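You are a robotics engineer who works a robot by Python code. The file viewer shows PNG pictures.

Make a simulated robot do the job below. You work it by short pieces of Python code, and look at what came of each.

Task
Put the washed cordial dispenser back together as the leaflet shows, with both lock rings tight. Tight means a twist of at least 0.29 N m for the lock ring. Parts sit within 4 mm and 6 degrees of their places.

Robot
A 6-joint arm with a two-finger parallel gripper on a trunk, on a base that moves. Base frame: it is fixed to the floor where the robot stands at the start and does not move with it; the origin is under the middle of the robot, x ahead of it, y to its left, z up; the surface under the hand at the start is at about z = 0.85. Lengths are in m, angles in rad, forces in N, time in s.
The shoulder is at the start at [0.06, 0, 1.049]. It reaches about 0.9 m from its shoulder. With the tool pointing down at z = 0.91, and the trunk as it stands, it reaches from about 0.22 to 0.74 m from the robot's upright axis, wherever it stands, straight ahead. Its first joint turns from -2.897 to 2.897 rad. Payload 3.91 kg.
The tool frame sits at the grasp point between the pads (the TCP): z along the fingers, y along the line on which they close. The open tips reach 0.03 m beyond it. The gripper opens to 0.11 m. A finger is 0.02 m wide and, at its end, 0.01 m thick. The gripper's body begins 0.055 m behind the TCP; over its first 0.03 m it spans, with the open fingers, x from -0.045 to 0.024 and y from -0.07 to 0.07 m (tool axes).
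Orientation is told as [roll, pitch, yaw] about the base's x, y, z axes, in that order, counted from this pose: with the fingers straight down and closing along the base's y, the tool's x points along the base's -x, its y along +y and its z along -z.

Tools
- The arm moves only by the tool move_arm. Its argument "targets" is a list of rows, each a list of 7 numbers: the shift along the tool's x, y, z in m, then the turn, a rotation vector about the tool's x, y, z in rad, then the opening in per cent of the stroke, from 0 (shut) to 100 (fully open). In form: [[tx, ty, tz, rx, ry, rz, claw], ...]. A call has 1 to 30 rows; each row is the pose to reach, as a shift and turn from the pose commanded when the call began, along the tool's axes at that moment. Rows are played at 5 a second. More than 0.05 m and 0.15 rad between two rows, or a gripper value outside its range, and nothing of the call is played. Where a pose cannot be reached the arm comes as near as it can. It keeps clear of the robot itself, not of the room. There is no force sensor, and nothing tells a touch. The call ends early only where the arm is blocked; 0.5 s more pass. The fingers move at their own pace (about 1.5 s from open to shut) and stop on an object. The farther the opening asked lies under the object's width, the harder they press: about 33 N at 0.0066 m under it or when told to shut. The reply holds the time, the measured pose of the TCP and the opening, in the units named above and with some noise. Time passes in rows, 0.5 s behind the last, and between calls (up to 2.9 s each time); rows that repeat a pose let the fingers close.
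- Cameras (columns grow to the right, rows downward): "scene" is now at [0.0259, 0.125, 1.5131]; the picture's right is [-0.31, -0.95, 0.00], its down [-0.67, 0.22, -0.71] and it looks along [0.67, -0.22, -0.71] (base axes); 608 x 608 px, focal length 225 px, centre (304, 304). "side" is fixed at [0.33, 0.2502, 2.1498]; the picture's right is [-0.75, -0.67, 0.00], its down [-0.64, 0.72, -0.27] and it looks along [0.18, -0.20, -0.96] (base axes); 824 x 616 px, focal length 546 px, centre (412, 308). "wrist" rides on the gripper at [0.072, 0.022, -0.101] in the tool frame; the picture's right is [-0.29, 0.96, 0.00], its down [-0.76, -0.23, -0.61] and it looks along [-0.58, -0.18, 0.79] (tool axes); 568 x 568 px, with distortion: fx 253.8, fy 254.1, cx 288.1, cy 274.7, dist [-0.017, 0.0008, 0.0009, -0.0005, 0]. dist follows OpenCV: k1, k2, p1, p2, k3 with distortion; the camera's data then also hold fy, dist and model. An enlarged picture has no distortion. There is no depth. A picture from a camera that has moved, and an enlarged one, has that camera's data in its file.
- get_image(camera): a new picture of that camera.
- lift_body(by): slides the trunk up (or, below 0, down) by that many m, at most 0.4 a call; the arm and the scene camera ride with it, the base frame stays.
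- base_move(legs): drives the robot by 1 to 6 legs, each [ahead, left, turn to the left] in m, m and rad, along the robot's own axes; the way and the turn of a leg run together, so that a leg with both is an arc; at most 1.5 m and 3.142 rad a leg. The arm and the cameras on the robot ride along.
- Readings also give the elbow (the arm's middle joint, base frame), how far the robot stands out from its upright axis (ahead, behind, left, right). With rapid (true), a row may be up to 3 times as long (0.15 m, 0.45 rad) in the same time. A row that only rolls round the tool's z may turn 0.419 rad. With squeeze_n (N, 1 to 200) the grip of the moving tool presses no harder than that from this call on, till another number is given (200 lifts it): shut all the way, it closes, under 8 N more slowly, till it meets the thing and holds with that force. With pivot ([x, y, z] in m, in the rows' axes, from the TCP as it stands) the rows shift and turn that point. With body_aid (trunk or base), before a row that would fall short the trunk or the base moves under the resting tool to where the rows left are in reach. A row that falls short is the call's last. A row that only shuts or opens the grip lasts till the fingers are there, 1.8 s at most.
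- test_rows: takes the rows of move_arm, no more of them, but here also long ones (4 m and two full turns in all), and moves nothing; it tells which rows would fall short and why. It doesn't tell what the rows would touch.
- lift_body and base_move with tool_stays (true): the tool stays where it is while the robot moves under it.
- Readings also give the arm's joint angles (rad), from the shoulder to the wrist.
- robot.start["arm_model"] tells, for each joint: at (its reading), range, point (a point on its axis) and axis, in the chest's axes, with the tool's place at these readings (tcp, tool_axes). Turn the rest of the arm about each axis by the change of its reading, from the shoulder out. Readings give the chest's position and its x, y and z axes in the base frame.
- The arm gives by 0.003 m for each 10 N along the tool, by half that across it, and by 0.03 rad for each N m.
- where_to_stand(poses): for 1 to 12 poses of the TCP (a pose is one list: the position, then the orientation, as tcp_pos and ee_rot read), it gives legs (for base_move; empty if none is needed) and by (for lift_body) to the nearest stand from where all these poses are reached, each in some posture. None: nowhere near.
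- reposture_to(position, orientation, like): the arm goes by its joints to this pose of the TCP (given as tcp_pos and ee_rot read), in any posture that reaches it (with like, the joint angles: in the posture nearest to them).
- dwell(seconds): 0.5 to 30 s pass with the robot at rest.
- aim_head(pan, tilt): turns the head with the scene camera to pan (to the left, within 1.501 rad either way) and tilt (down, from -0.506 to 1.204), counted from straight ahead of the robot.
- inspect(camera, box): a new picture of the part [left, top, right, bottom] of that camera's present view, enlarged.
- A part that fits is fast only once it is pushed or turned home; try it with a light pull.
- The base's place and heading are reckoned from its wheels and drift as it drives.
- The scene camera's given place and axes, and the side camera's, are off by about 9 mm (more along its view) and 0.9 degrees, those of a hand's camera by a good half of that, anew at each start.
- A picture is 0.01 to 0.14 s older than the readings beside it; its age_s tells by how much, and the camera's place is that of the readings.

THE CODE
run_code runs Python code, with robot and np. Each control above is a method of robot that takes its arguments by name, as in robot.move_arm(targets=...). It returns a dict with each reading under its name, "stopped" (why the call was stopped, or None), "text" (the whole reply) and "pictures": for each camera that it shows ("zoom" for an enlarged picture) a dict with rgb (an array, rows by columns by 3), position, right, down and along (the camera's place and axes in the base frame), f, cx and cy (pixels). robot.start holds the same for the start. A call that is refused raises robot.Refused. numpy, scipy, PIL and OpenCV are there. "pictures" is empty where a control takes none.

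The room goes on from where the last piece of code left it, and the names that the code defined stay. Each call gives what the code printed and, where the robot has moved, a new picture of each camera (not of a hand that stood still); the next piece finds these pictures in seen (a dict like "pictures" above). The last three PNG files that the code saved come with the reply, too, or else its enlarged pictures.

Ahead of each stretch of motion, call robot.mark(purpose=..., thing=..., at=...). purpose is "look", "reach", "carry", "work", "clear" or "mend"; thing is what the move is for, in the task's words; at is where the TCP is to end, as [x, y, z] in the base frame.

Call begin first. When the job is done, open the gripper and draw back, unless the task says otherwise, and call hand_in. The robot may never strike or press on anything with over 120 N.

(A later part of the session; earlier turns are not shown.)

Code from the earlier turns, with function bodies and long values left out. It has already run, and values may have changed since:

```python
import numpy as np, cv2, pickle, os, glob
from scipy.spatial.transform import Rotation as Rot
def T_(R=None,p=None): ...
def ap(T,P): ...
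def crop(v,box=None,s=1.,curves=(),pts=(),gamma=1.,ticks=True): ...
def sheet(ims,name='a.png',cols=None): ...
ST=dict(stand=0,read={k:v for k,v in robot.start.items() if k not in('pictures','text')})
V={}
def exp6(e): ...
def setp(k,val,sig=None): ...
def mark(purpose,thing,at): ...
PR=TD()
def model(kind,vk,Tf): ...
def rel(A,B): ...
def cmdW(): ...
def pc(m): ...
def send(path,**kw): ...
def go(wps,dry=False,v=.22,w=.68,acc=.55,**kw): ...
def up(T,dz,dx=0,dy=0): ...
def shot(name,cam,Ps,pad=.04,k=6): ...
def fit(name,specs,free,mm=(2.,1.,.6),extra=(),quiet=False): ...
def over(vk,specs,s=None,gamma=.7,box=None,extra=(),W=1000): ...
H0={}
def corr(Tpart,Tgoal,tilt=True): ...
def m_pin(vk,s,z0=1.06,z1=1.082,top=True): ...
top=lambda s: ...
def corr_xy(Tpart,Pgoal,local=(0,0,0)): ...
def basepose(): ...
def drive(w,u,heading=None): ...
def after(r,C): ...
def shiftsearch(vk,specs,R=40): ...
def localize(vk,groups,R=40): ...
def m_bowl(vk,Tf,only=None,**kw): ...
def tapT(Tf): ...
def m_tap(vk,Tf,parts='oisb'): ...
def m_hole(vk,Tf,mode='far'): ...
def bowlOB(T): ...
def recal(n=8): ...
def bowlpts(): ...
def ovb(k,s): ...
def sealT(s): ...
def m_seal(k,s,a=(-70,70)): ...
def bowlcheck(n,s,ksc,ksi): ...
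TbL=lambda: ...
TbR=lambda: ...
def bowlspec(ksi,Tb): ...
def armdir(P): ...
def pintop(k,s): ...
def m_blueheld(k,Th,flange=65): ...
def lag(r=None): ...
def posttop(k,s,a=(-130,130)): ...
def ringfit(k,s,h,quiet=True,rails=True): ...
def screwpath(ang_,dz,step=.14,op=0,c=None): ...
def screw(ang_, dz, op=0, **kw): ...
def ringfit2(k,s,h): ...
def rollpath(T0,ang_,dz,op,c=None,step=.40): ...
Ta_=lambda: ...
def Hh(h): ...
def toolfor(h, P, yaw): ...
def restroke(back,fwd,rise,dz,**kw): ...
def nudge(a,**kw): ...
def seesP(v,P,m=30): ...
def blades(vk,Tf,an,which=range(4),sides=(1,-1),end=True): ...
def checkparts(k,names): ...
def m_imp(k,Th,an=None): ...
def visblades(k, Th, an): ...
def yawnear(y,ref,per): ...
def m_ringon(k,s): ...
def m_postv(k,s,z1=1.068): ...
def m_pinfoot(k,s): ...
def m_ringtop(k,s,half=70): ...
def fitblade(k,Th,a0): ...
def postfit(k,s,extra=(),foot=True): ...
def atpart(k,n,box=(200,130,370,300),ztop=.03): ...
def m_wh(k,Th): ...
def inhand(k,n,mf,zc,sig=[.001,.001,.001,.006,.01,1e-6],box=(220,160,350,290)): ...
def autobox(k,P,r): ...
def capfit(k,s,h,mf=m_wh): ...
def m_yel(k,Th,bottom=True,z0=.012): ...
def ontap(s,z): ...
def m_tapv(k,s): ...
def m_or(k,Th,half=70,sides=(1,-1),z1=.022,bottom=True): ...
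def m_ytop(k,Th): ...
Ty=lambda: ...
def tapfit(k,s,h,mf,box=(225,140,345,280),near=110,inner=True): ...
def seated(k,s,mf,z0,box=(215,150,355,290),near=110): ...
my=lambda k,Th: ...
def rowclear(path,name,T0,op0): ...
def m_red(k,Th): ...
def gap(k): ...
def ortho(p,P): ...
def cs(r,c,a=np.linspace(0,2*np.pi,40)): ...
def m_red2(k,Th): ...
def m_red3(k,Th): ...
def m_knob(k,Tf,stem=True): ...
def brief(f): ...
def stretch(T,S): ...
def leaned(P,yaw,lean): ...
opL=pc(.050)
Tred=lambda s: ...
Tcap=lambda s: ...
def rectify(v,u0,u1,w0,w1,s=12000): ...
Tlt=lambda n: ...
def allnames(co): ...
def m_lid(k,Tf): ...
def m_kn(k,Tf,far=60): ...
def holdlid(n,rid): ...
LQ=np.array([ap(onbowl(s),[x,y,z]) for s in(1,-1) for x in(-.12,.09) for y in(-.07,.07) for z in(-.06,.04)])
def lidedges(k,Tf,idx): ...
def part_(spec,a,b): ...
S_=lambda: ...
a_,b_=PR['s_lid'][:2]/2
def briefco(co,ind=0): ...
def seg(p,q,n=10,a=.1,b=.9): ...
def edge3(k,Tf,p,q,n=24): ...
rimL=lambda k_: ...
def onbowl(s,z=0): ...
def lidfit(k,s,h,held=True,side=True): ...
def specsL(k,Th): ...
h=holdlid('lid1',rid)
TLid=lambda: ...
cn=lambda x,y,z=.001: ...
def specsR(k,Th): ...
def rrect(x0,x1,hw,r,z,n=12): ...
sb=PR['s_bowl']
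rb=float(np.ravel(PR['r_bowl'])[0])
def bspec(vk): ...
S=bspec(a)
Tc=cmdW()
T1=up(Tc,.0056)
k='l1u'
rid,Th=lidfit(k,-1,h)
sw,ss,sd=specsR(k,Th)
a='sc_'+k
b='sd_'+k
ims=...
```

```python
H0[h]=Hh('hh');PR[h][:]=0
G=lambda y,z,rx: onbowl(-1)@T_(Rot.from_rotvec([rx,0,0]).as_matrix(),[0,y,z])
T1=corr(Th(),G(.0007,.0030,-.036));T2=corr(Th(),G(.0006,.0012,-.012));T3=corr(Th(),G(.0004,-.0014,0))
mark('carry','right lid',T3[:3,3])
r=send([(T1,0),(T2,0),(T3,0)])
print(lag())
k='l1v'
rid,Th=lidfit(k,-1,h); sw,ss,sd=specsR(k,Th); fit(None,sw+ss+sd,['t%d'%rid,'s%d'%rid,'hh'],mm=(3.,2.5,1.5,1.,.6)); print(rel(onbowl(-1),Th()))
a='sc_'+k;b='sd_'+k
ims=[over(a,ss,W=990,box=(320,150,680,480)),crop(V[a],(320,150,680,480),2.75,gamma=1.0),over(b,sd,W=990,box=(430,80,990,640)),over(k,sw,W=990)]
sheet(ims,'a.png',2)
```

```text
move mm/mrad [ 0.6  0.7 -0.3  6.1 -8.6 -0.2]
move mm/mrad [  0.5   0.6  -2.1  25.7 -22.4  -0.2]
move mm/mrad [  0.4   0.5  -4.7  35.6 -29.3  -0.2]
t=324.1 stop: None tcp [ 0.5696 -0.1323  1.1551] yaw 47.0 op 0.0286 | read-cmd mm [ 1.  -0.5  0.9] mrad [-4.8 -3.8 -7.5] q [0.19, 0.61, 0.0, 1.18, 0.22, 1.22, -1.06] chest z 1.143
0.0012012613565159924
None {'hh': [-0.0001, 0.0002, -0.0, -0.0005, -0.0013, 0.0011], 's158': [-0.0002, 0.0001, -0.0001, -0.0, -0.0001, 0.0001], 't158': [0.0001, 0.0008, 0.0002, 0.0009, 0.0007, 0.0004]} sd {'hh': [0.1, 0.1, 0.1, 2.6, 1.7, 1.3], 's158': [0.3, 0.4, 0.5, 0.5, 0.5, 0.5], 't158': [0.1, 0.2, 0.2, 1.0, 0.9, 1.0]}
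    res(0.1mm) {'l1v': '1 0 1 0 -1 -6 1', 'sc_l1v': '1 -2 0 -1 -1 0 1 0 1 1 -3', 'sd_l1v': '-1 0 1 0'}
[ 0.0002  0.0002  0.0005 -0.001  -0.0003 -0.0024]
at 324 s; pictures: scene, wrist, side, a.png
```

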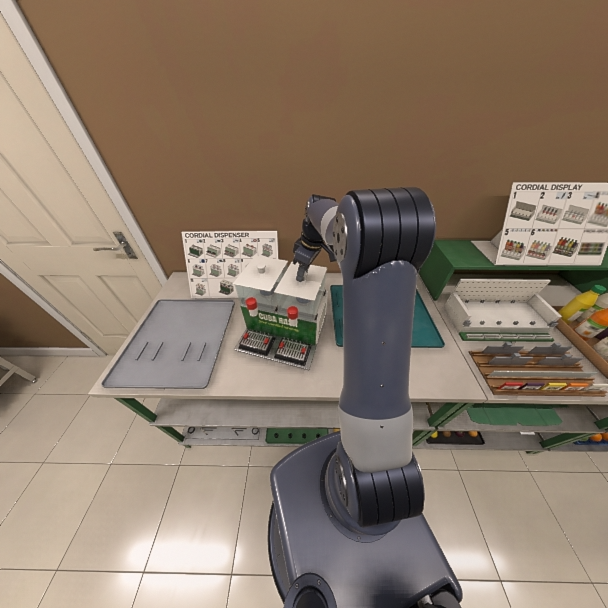

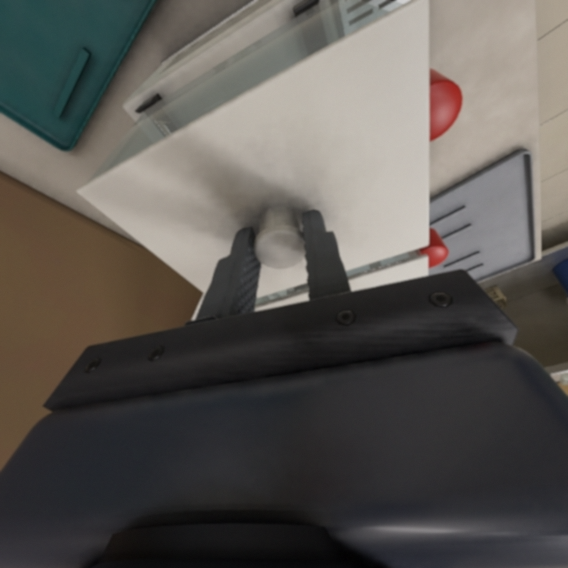

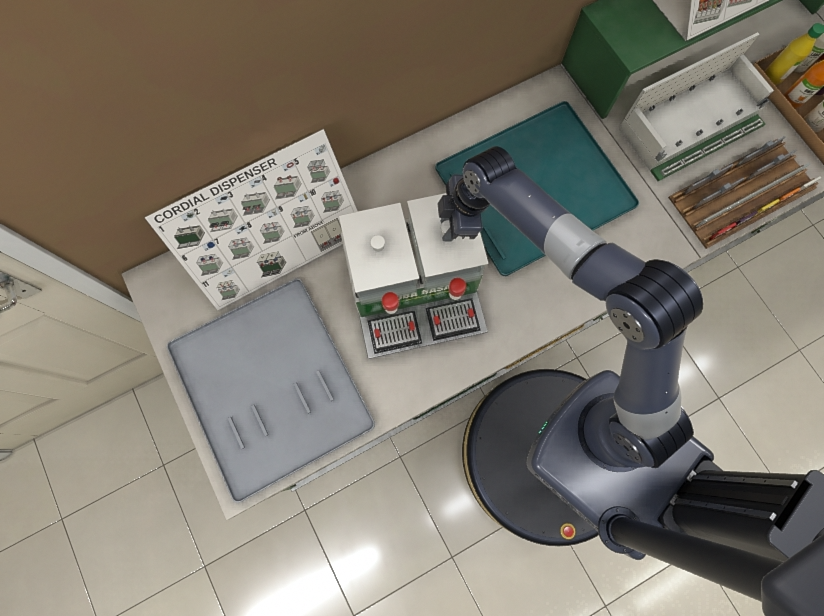

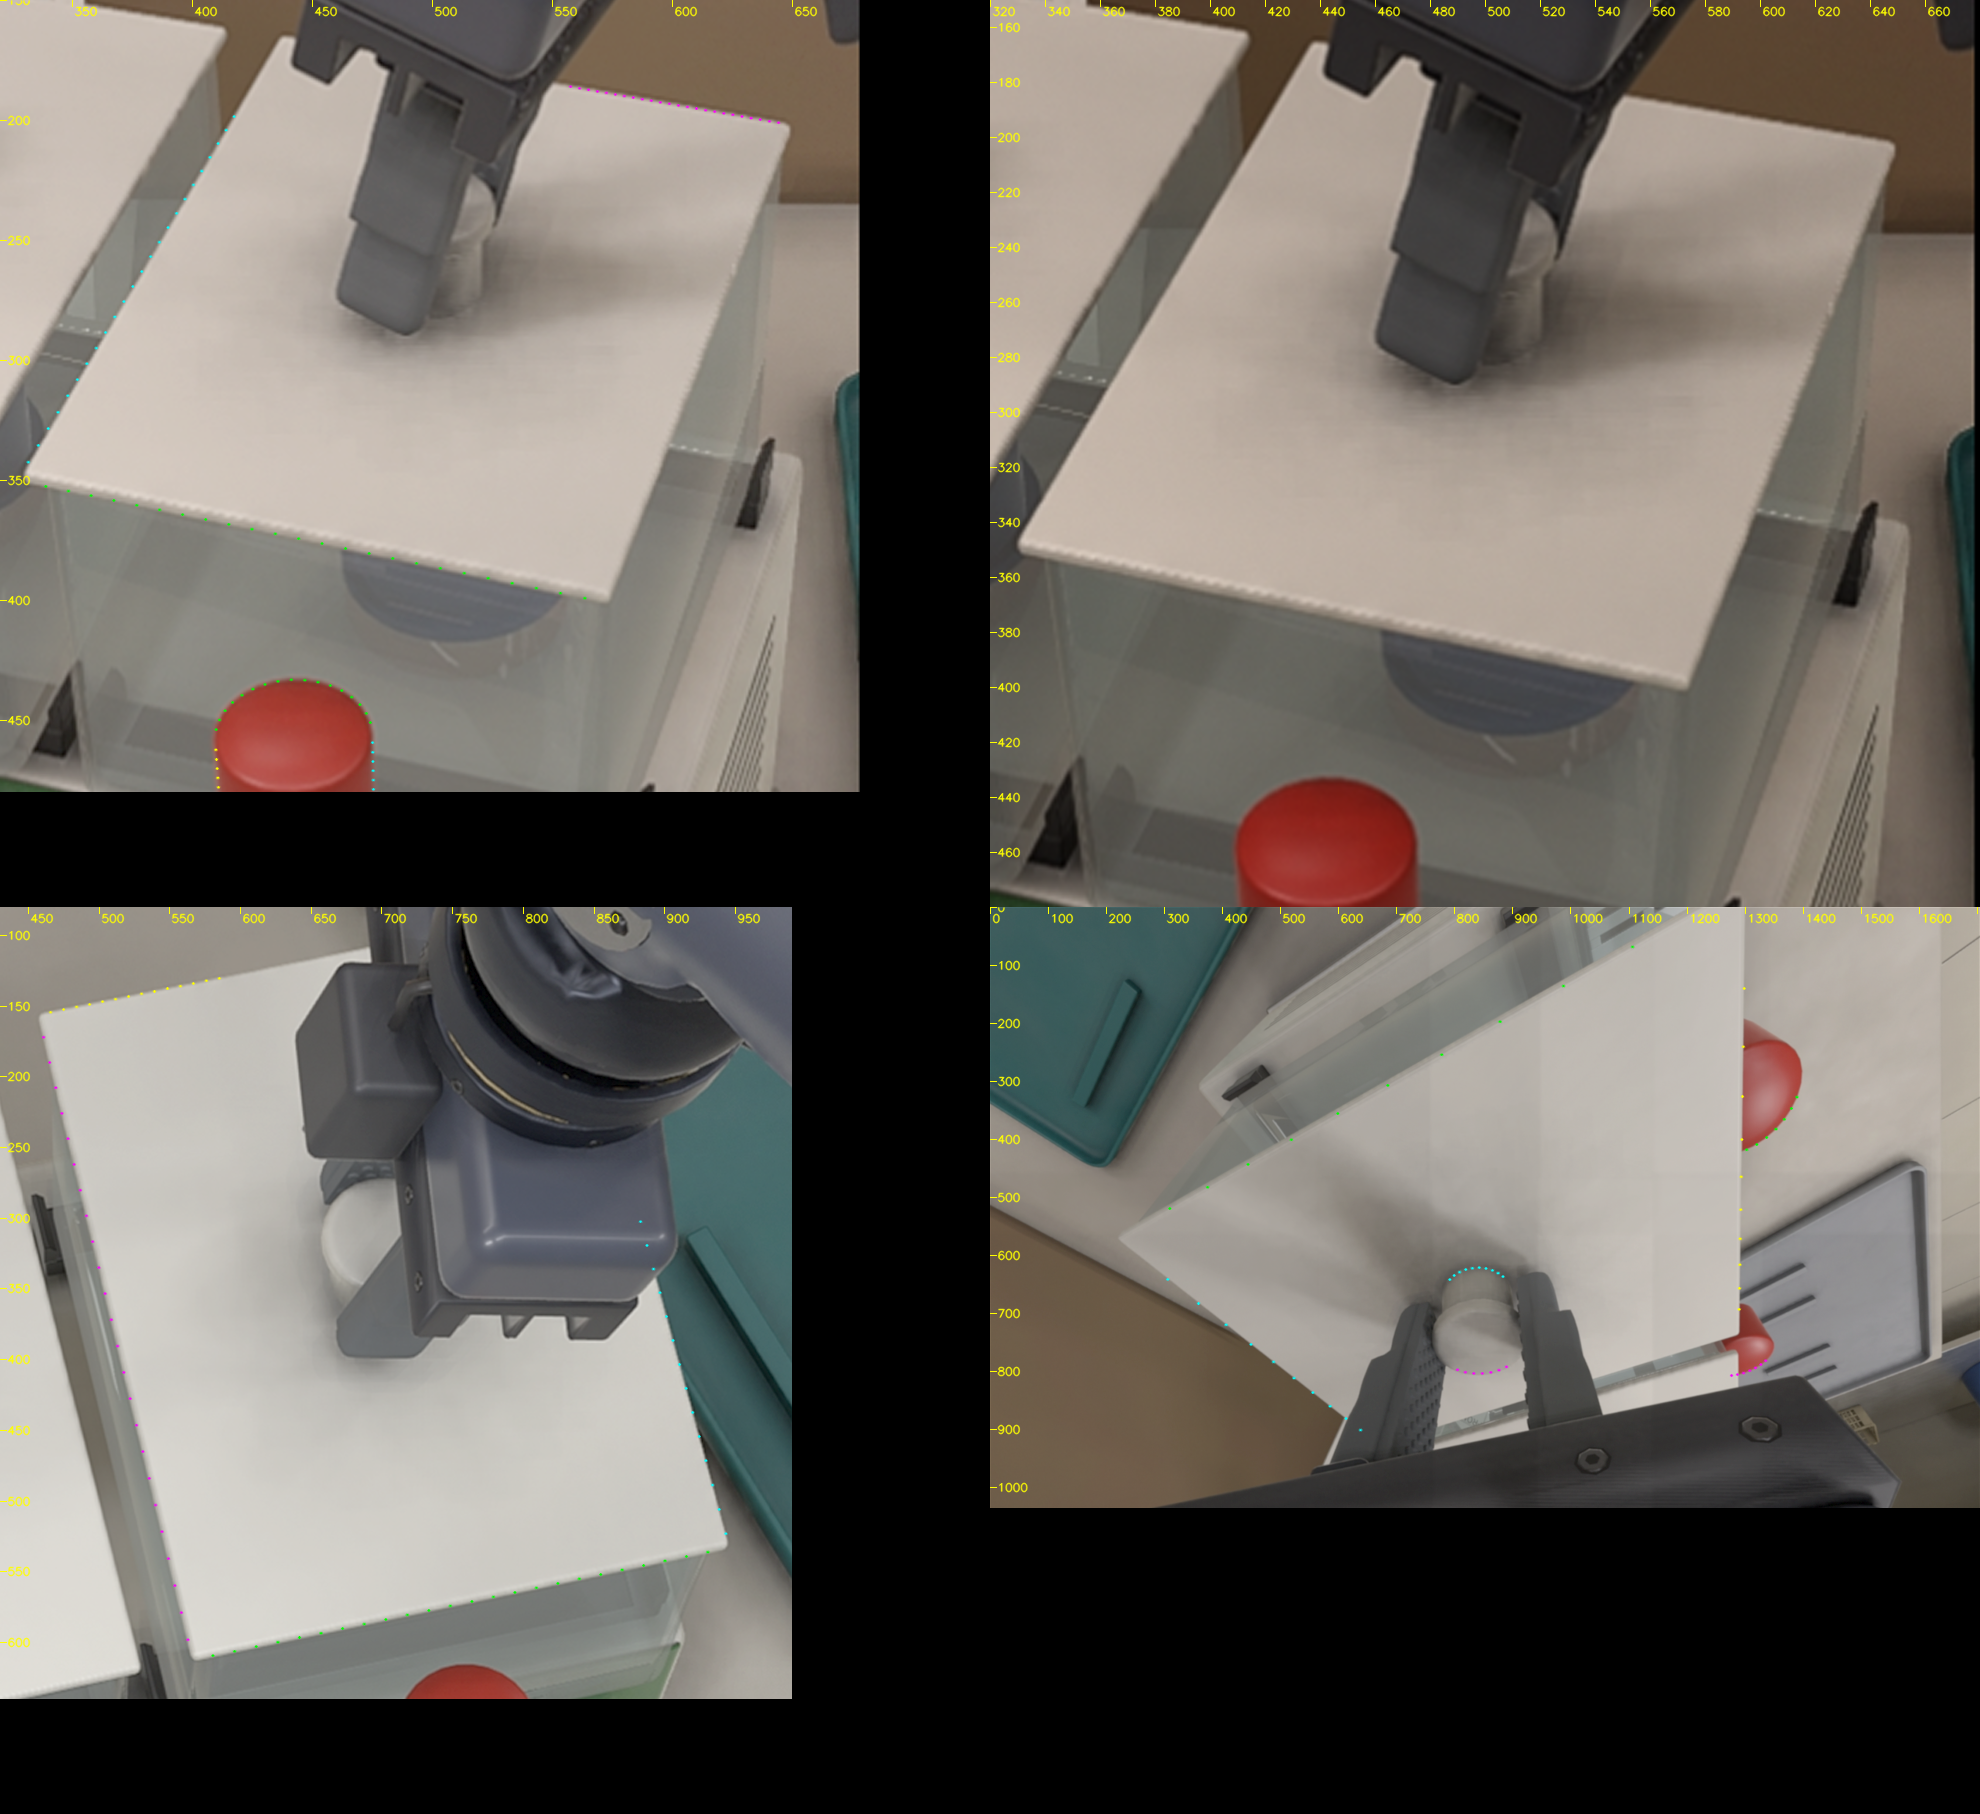

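```python
Tc=up(cmdW(),.001)
Ta=up(Tc,.05)
Tz=Ta.copy();Tz[:3,3]=[.455,-.255,1.25]
print(opL,pc(.05),pc(.11))
Rt=Tc[:3,:3]
rows=[list(Rt.T@(T[:3,3]-cmdW()[:3,3]))+[0,0,0,100] for T in (Ta,Tz)]
print(robot.test_rows(targets=rows)['text'])
```

```text
45.45454545454546 45.45454545454546 100.0
every row is in reach
at 324 s; pictures: scene, wrist, side
```

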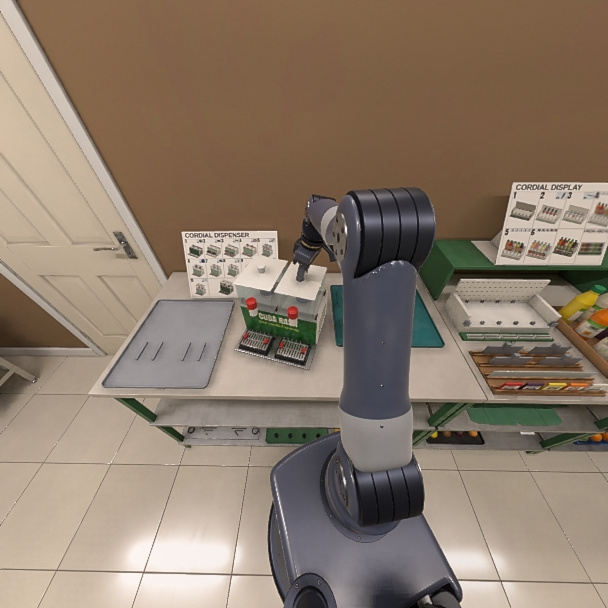

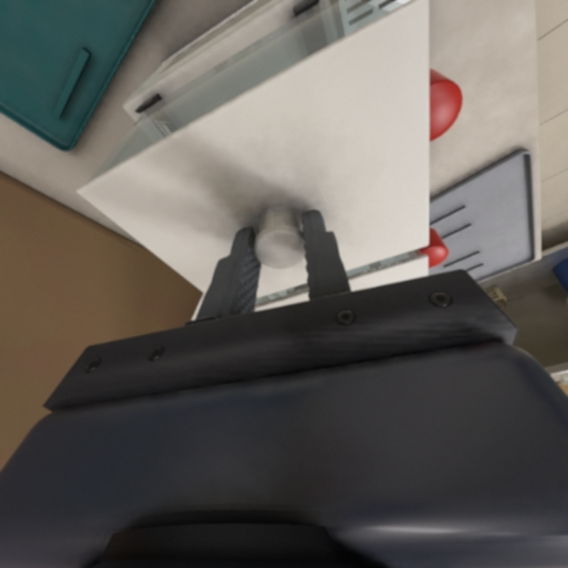

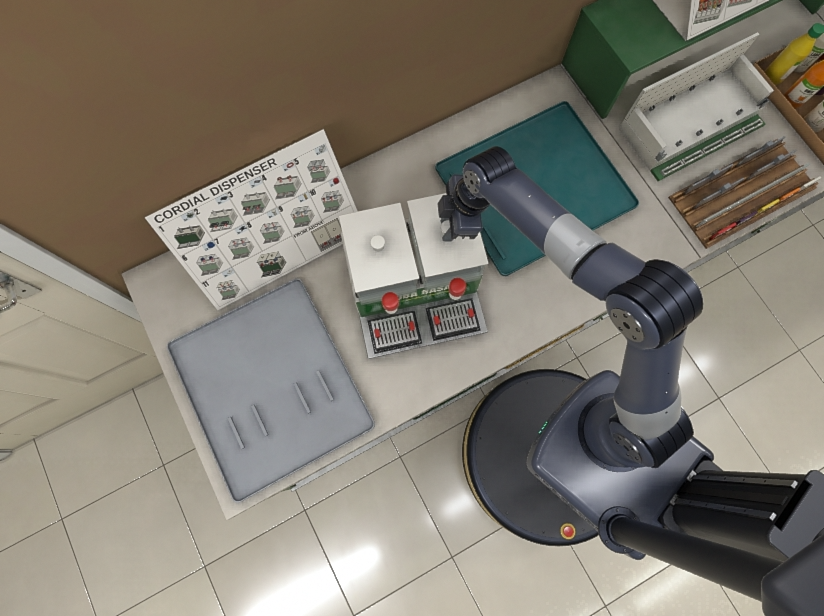

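```python
Tz[:3,3]=[.44,-.29,1.25]
mark('clear','right lid',Tz[:3,3])
send([(Tc,opL)],squeeze_n=200)
print(ST['read'].get('opening'))
r=go([dict(T=Ta,op=opL+15,r=.015,v=.14),dict(T=Tz,op=100)])
shot('sc_f','scene',LQ,.10);shot('sd_f','side',LQ,.10)
sheet([crop(V['sc_f'],None,990/V['sc_f']['rgb'].shape[1],ticks=False),crop(V['sd_f'],None,990/V['sd_f']['rgb'].shape[1],ticks=False)],'a.png',2)
```

```text
t=324.9 stop: None tcp [ 0.5701 -0.132   1.1552] yaw 47.7 op 0.0497 | read-cmd mm [ 1.5 -0.2 -0. ] mrad [-4.2 -1.7  4. ] q [0.19, 0.61, 0.0, 1.18, 0.22, 1.22, -1.07] chest z 1.143
0.0497
rows 9 qmin [ 0.19  0.39  1.11  0.22  1.24 -1.43  0.  ] qmax [ 0.602  0.605  1.226  0.25   1.497 -1.051  0.   ] dq [0.08 0.05 0.05 0.01 0.06 0.08]
t=327.7 stop: None tcp [ 0.439  -0.2903  1.2499] yaw 47.5 op 0.1086 | read-cmd mm [-1.  -0.3 -0.1] mrad [-1.2 -7.2  0.5] q [0.61, 0.39, 0.0, 1.22, 0.25, 1.49, -1.44] chest z 1.144
at 328 s; pictures: scene, wrist, side, a.png
```

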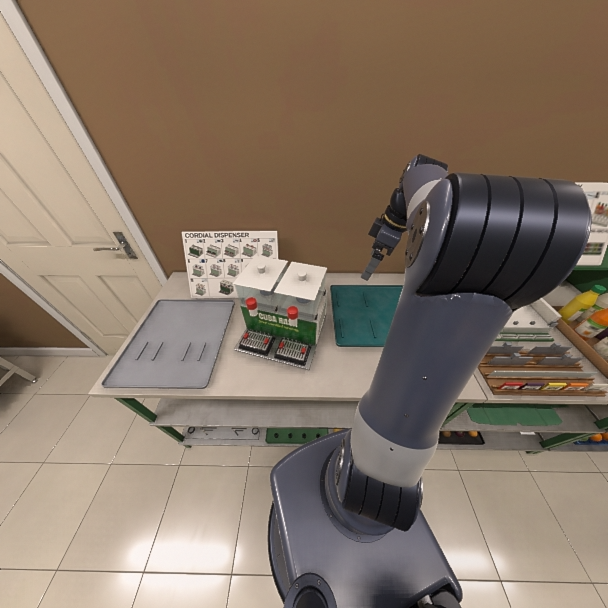

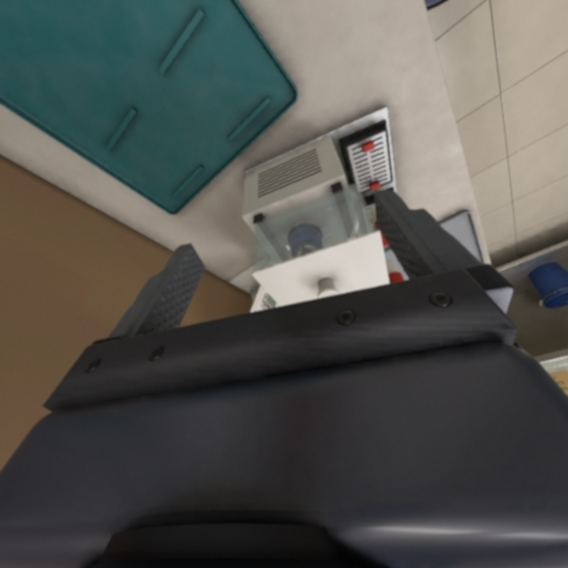

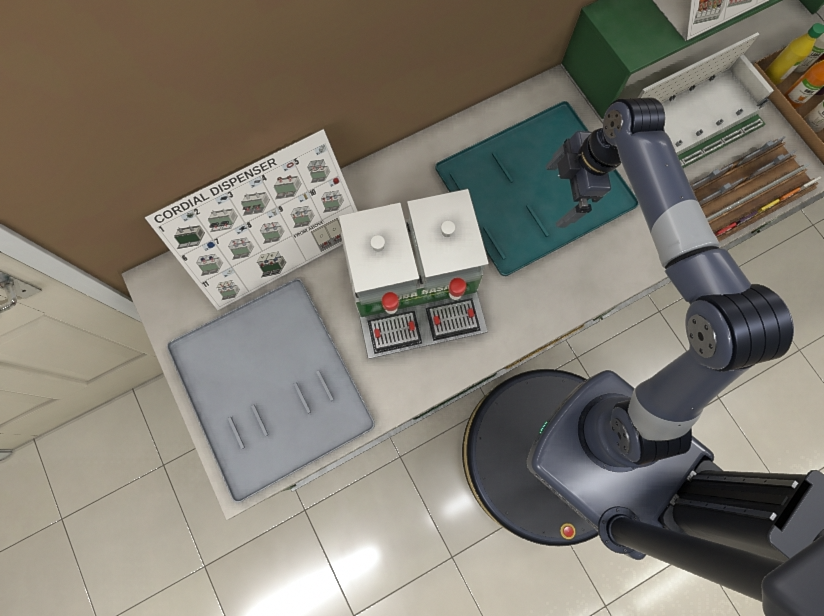

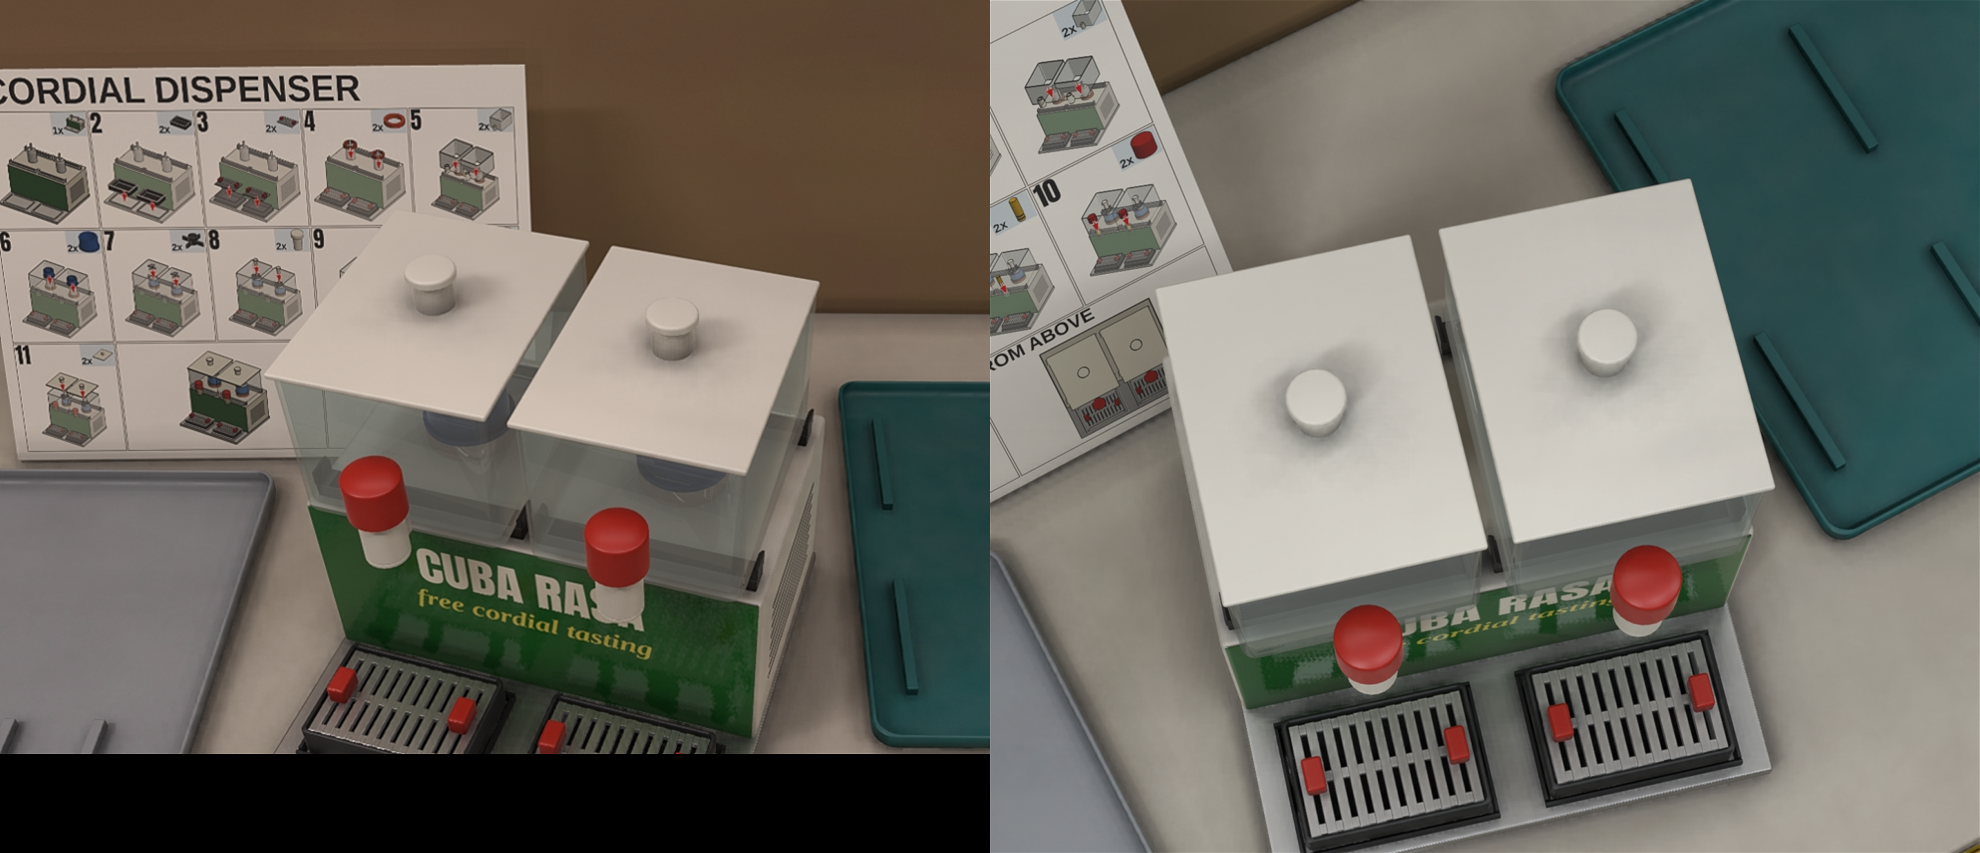

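```python
for s,nm in ((1,'fL'),(-1,'fR')):
    setp(nm,np.zeros(6),[.002,.002,.002,.03,.03,.03])
    Tf=(lambda s=s,nm=nm: onbowl(s)@exp6(PR[nm]))
    A,B='sc_f','sd_f'
    sp=[edge3(A,Tf,[-a_,b_-.005,-.0015],[-a_,-b_+.005,-.0015]),edge3(A,Tf,[a_,-.01,.0017],[a_,-b_+.003,.0017]),edge3(A,Tf,[-a_+.003,-b_,-.0015],[a_-.003,-b_,-.0015]),
        edge3(B,Tf,[-a_,b_-.005,0],[-a_,-b_+.005,0]),edge3(B,Tf,[-a_+.005,b_,.0005],[.05,b_,.0005]),edge3(B,Tf,[-a_+.003,-b_,.0017],[.08,-b_,.0017]),edge3(B,Tf,[a_,b_-.03,.0017],[a_,-b_+.003,.0017])]+model('red',A,Tred(1))+model('red',A,Tred(-1))
    fit(None,sp,[nm,'s%d'%V[A]['rid']],mm=(2.,1.,.6));print(nm,rel(onbowl(s),Tf()))
z=robot.inspect(camera='wrist',box=[235,100,405,300])['pictures']['zoom']['rgb']
from PIL import Image
s0=robot.start['pictures']['side']['rgb'];s1=robot.get_image(camera='side')['pictures']['side']['rgb']
Image.fromarray(np.hstack([s0,s1])).save('cmp.png');Image.fromarray(z).save('a.png')
```

```text
None {'fL': [-0.0003, 0.0, 0.0003, -0.0125, 0.003, -0.0006], 's160': [-0.0001, 0.0001, -0.0002, -0.0002, -0.0004, 0.0009]} sd {'fL': [0.2, 0.1, 0.3, 4.6, 1.7, 1.8], 's160': [0.4, 0.4, 0.4, 0.6, 0.6, 0.8]}
    res(0.1mm) {'sc_f': '-1 0 9 0 -1 0 -2 -1 0 0 0', 'sd_f': '1 -2 1 0'}
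fL [-0.0003  0.      0.0003 -0.0125  0.003  -0.0006]
None {'fR': [-0.0006, 0.0003, 0.0012, 0.003, 0.0043, -0.0005], 's160': [-0.0001, 0.0001, -0.0002, -0.0, -0.0004, 0.0004]} sd {'fR': [0.2, 0.1, 0.3, 4.2, 1.6, 1.5], 's160': [0.4, 0.4, 0.4, 0.6, 0.5, 0.7]}
    res(0.1mm) {'sc_f': '1 0 0 0 -1 0 -1 -1 0 0 0', 'sd_f': '0 0 0 0'}
fR [-0.0006  0.0003  0.0012  0.003   0.0043 -0.0005]
at 328 s; pictures: cmp.png, a.png
```

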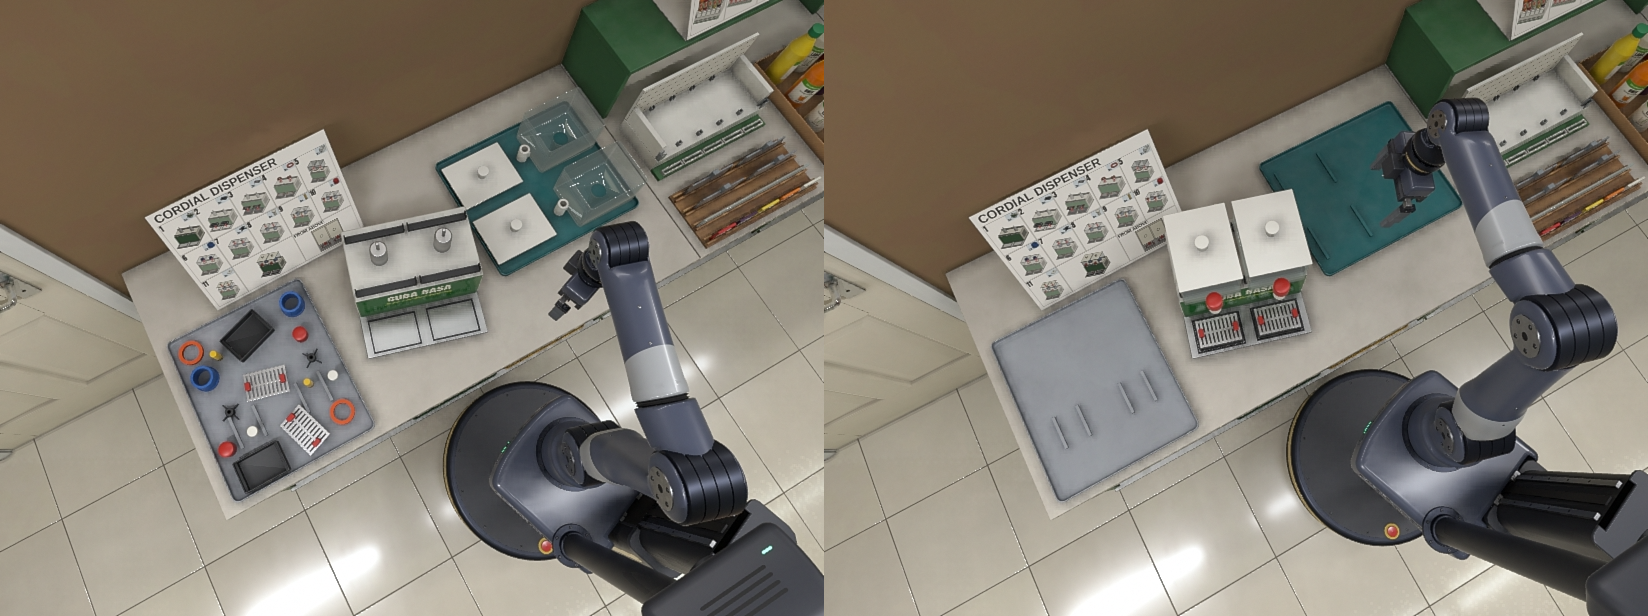

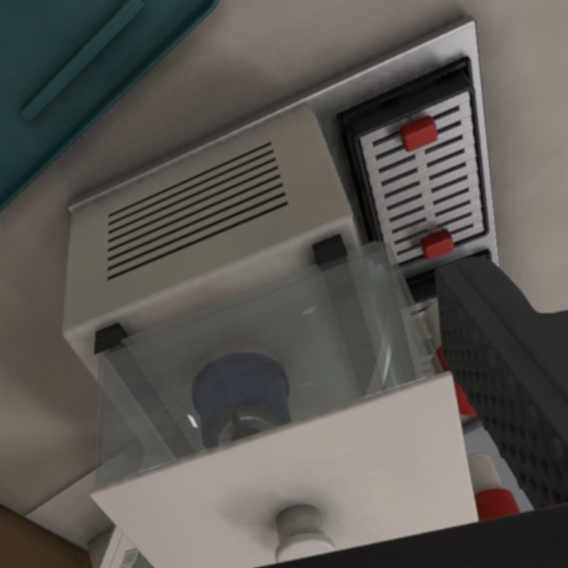

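Request:
hand_in()

```text
Handed in.
```

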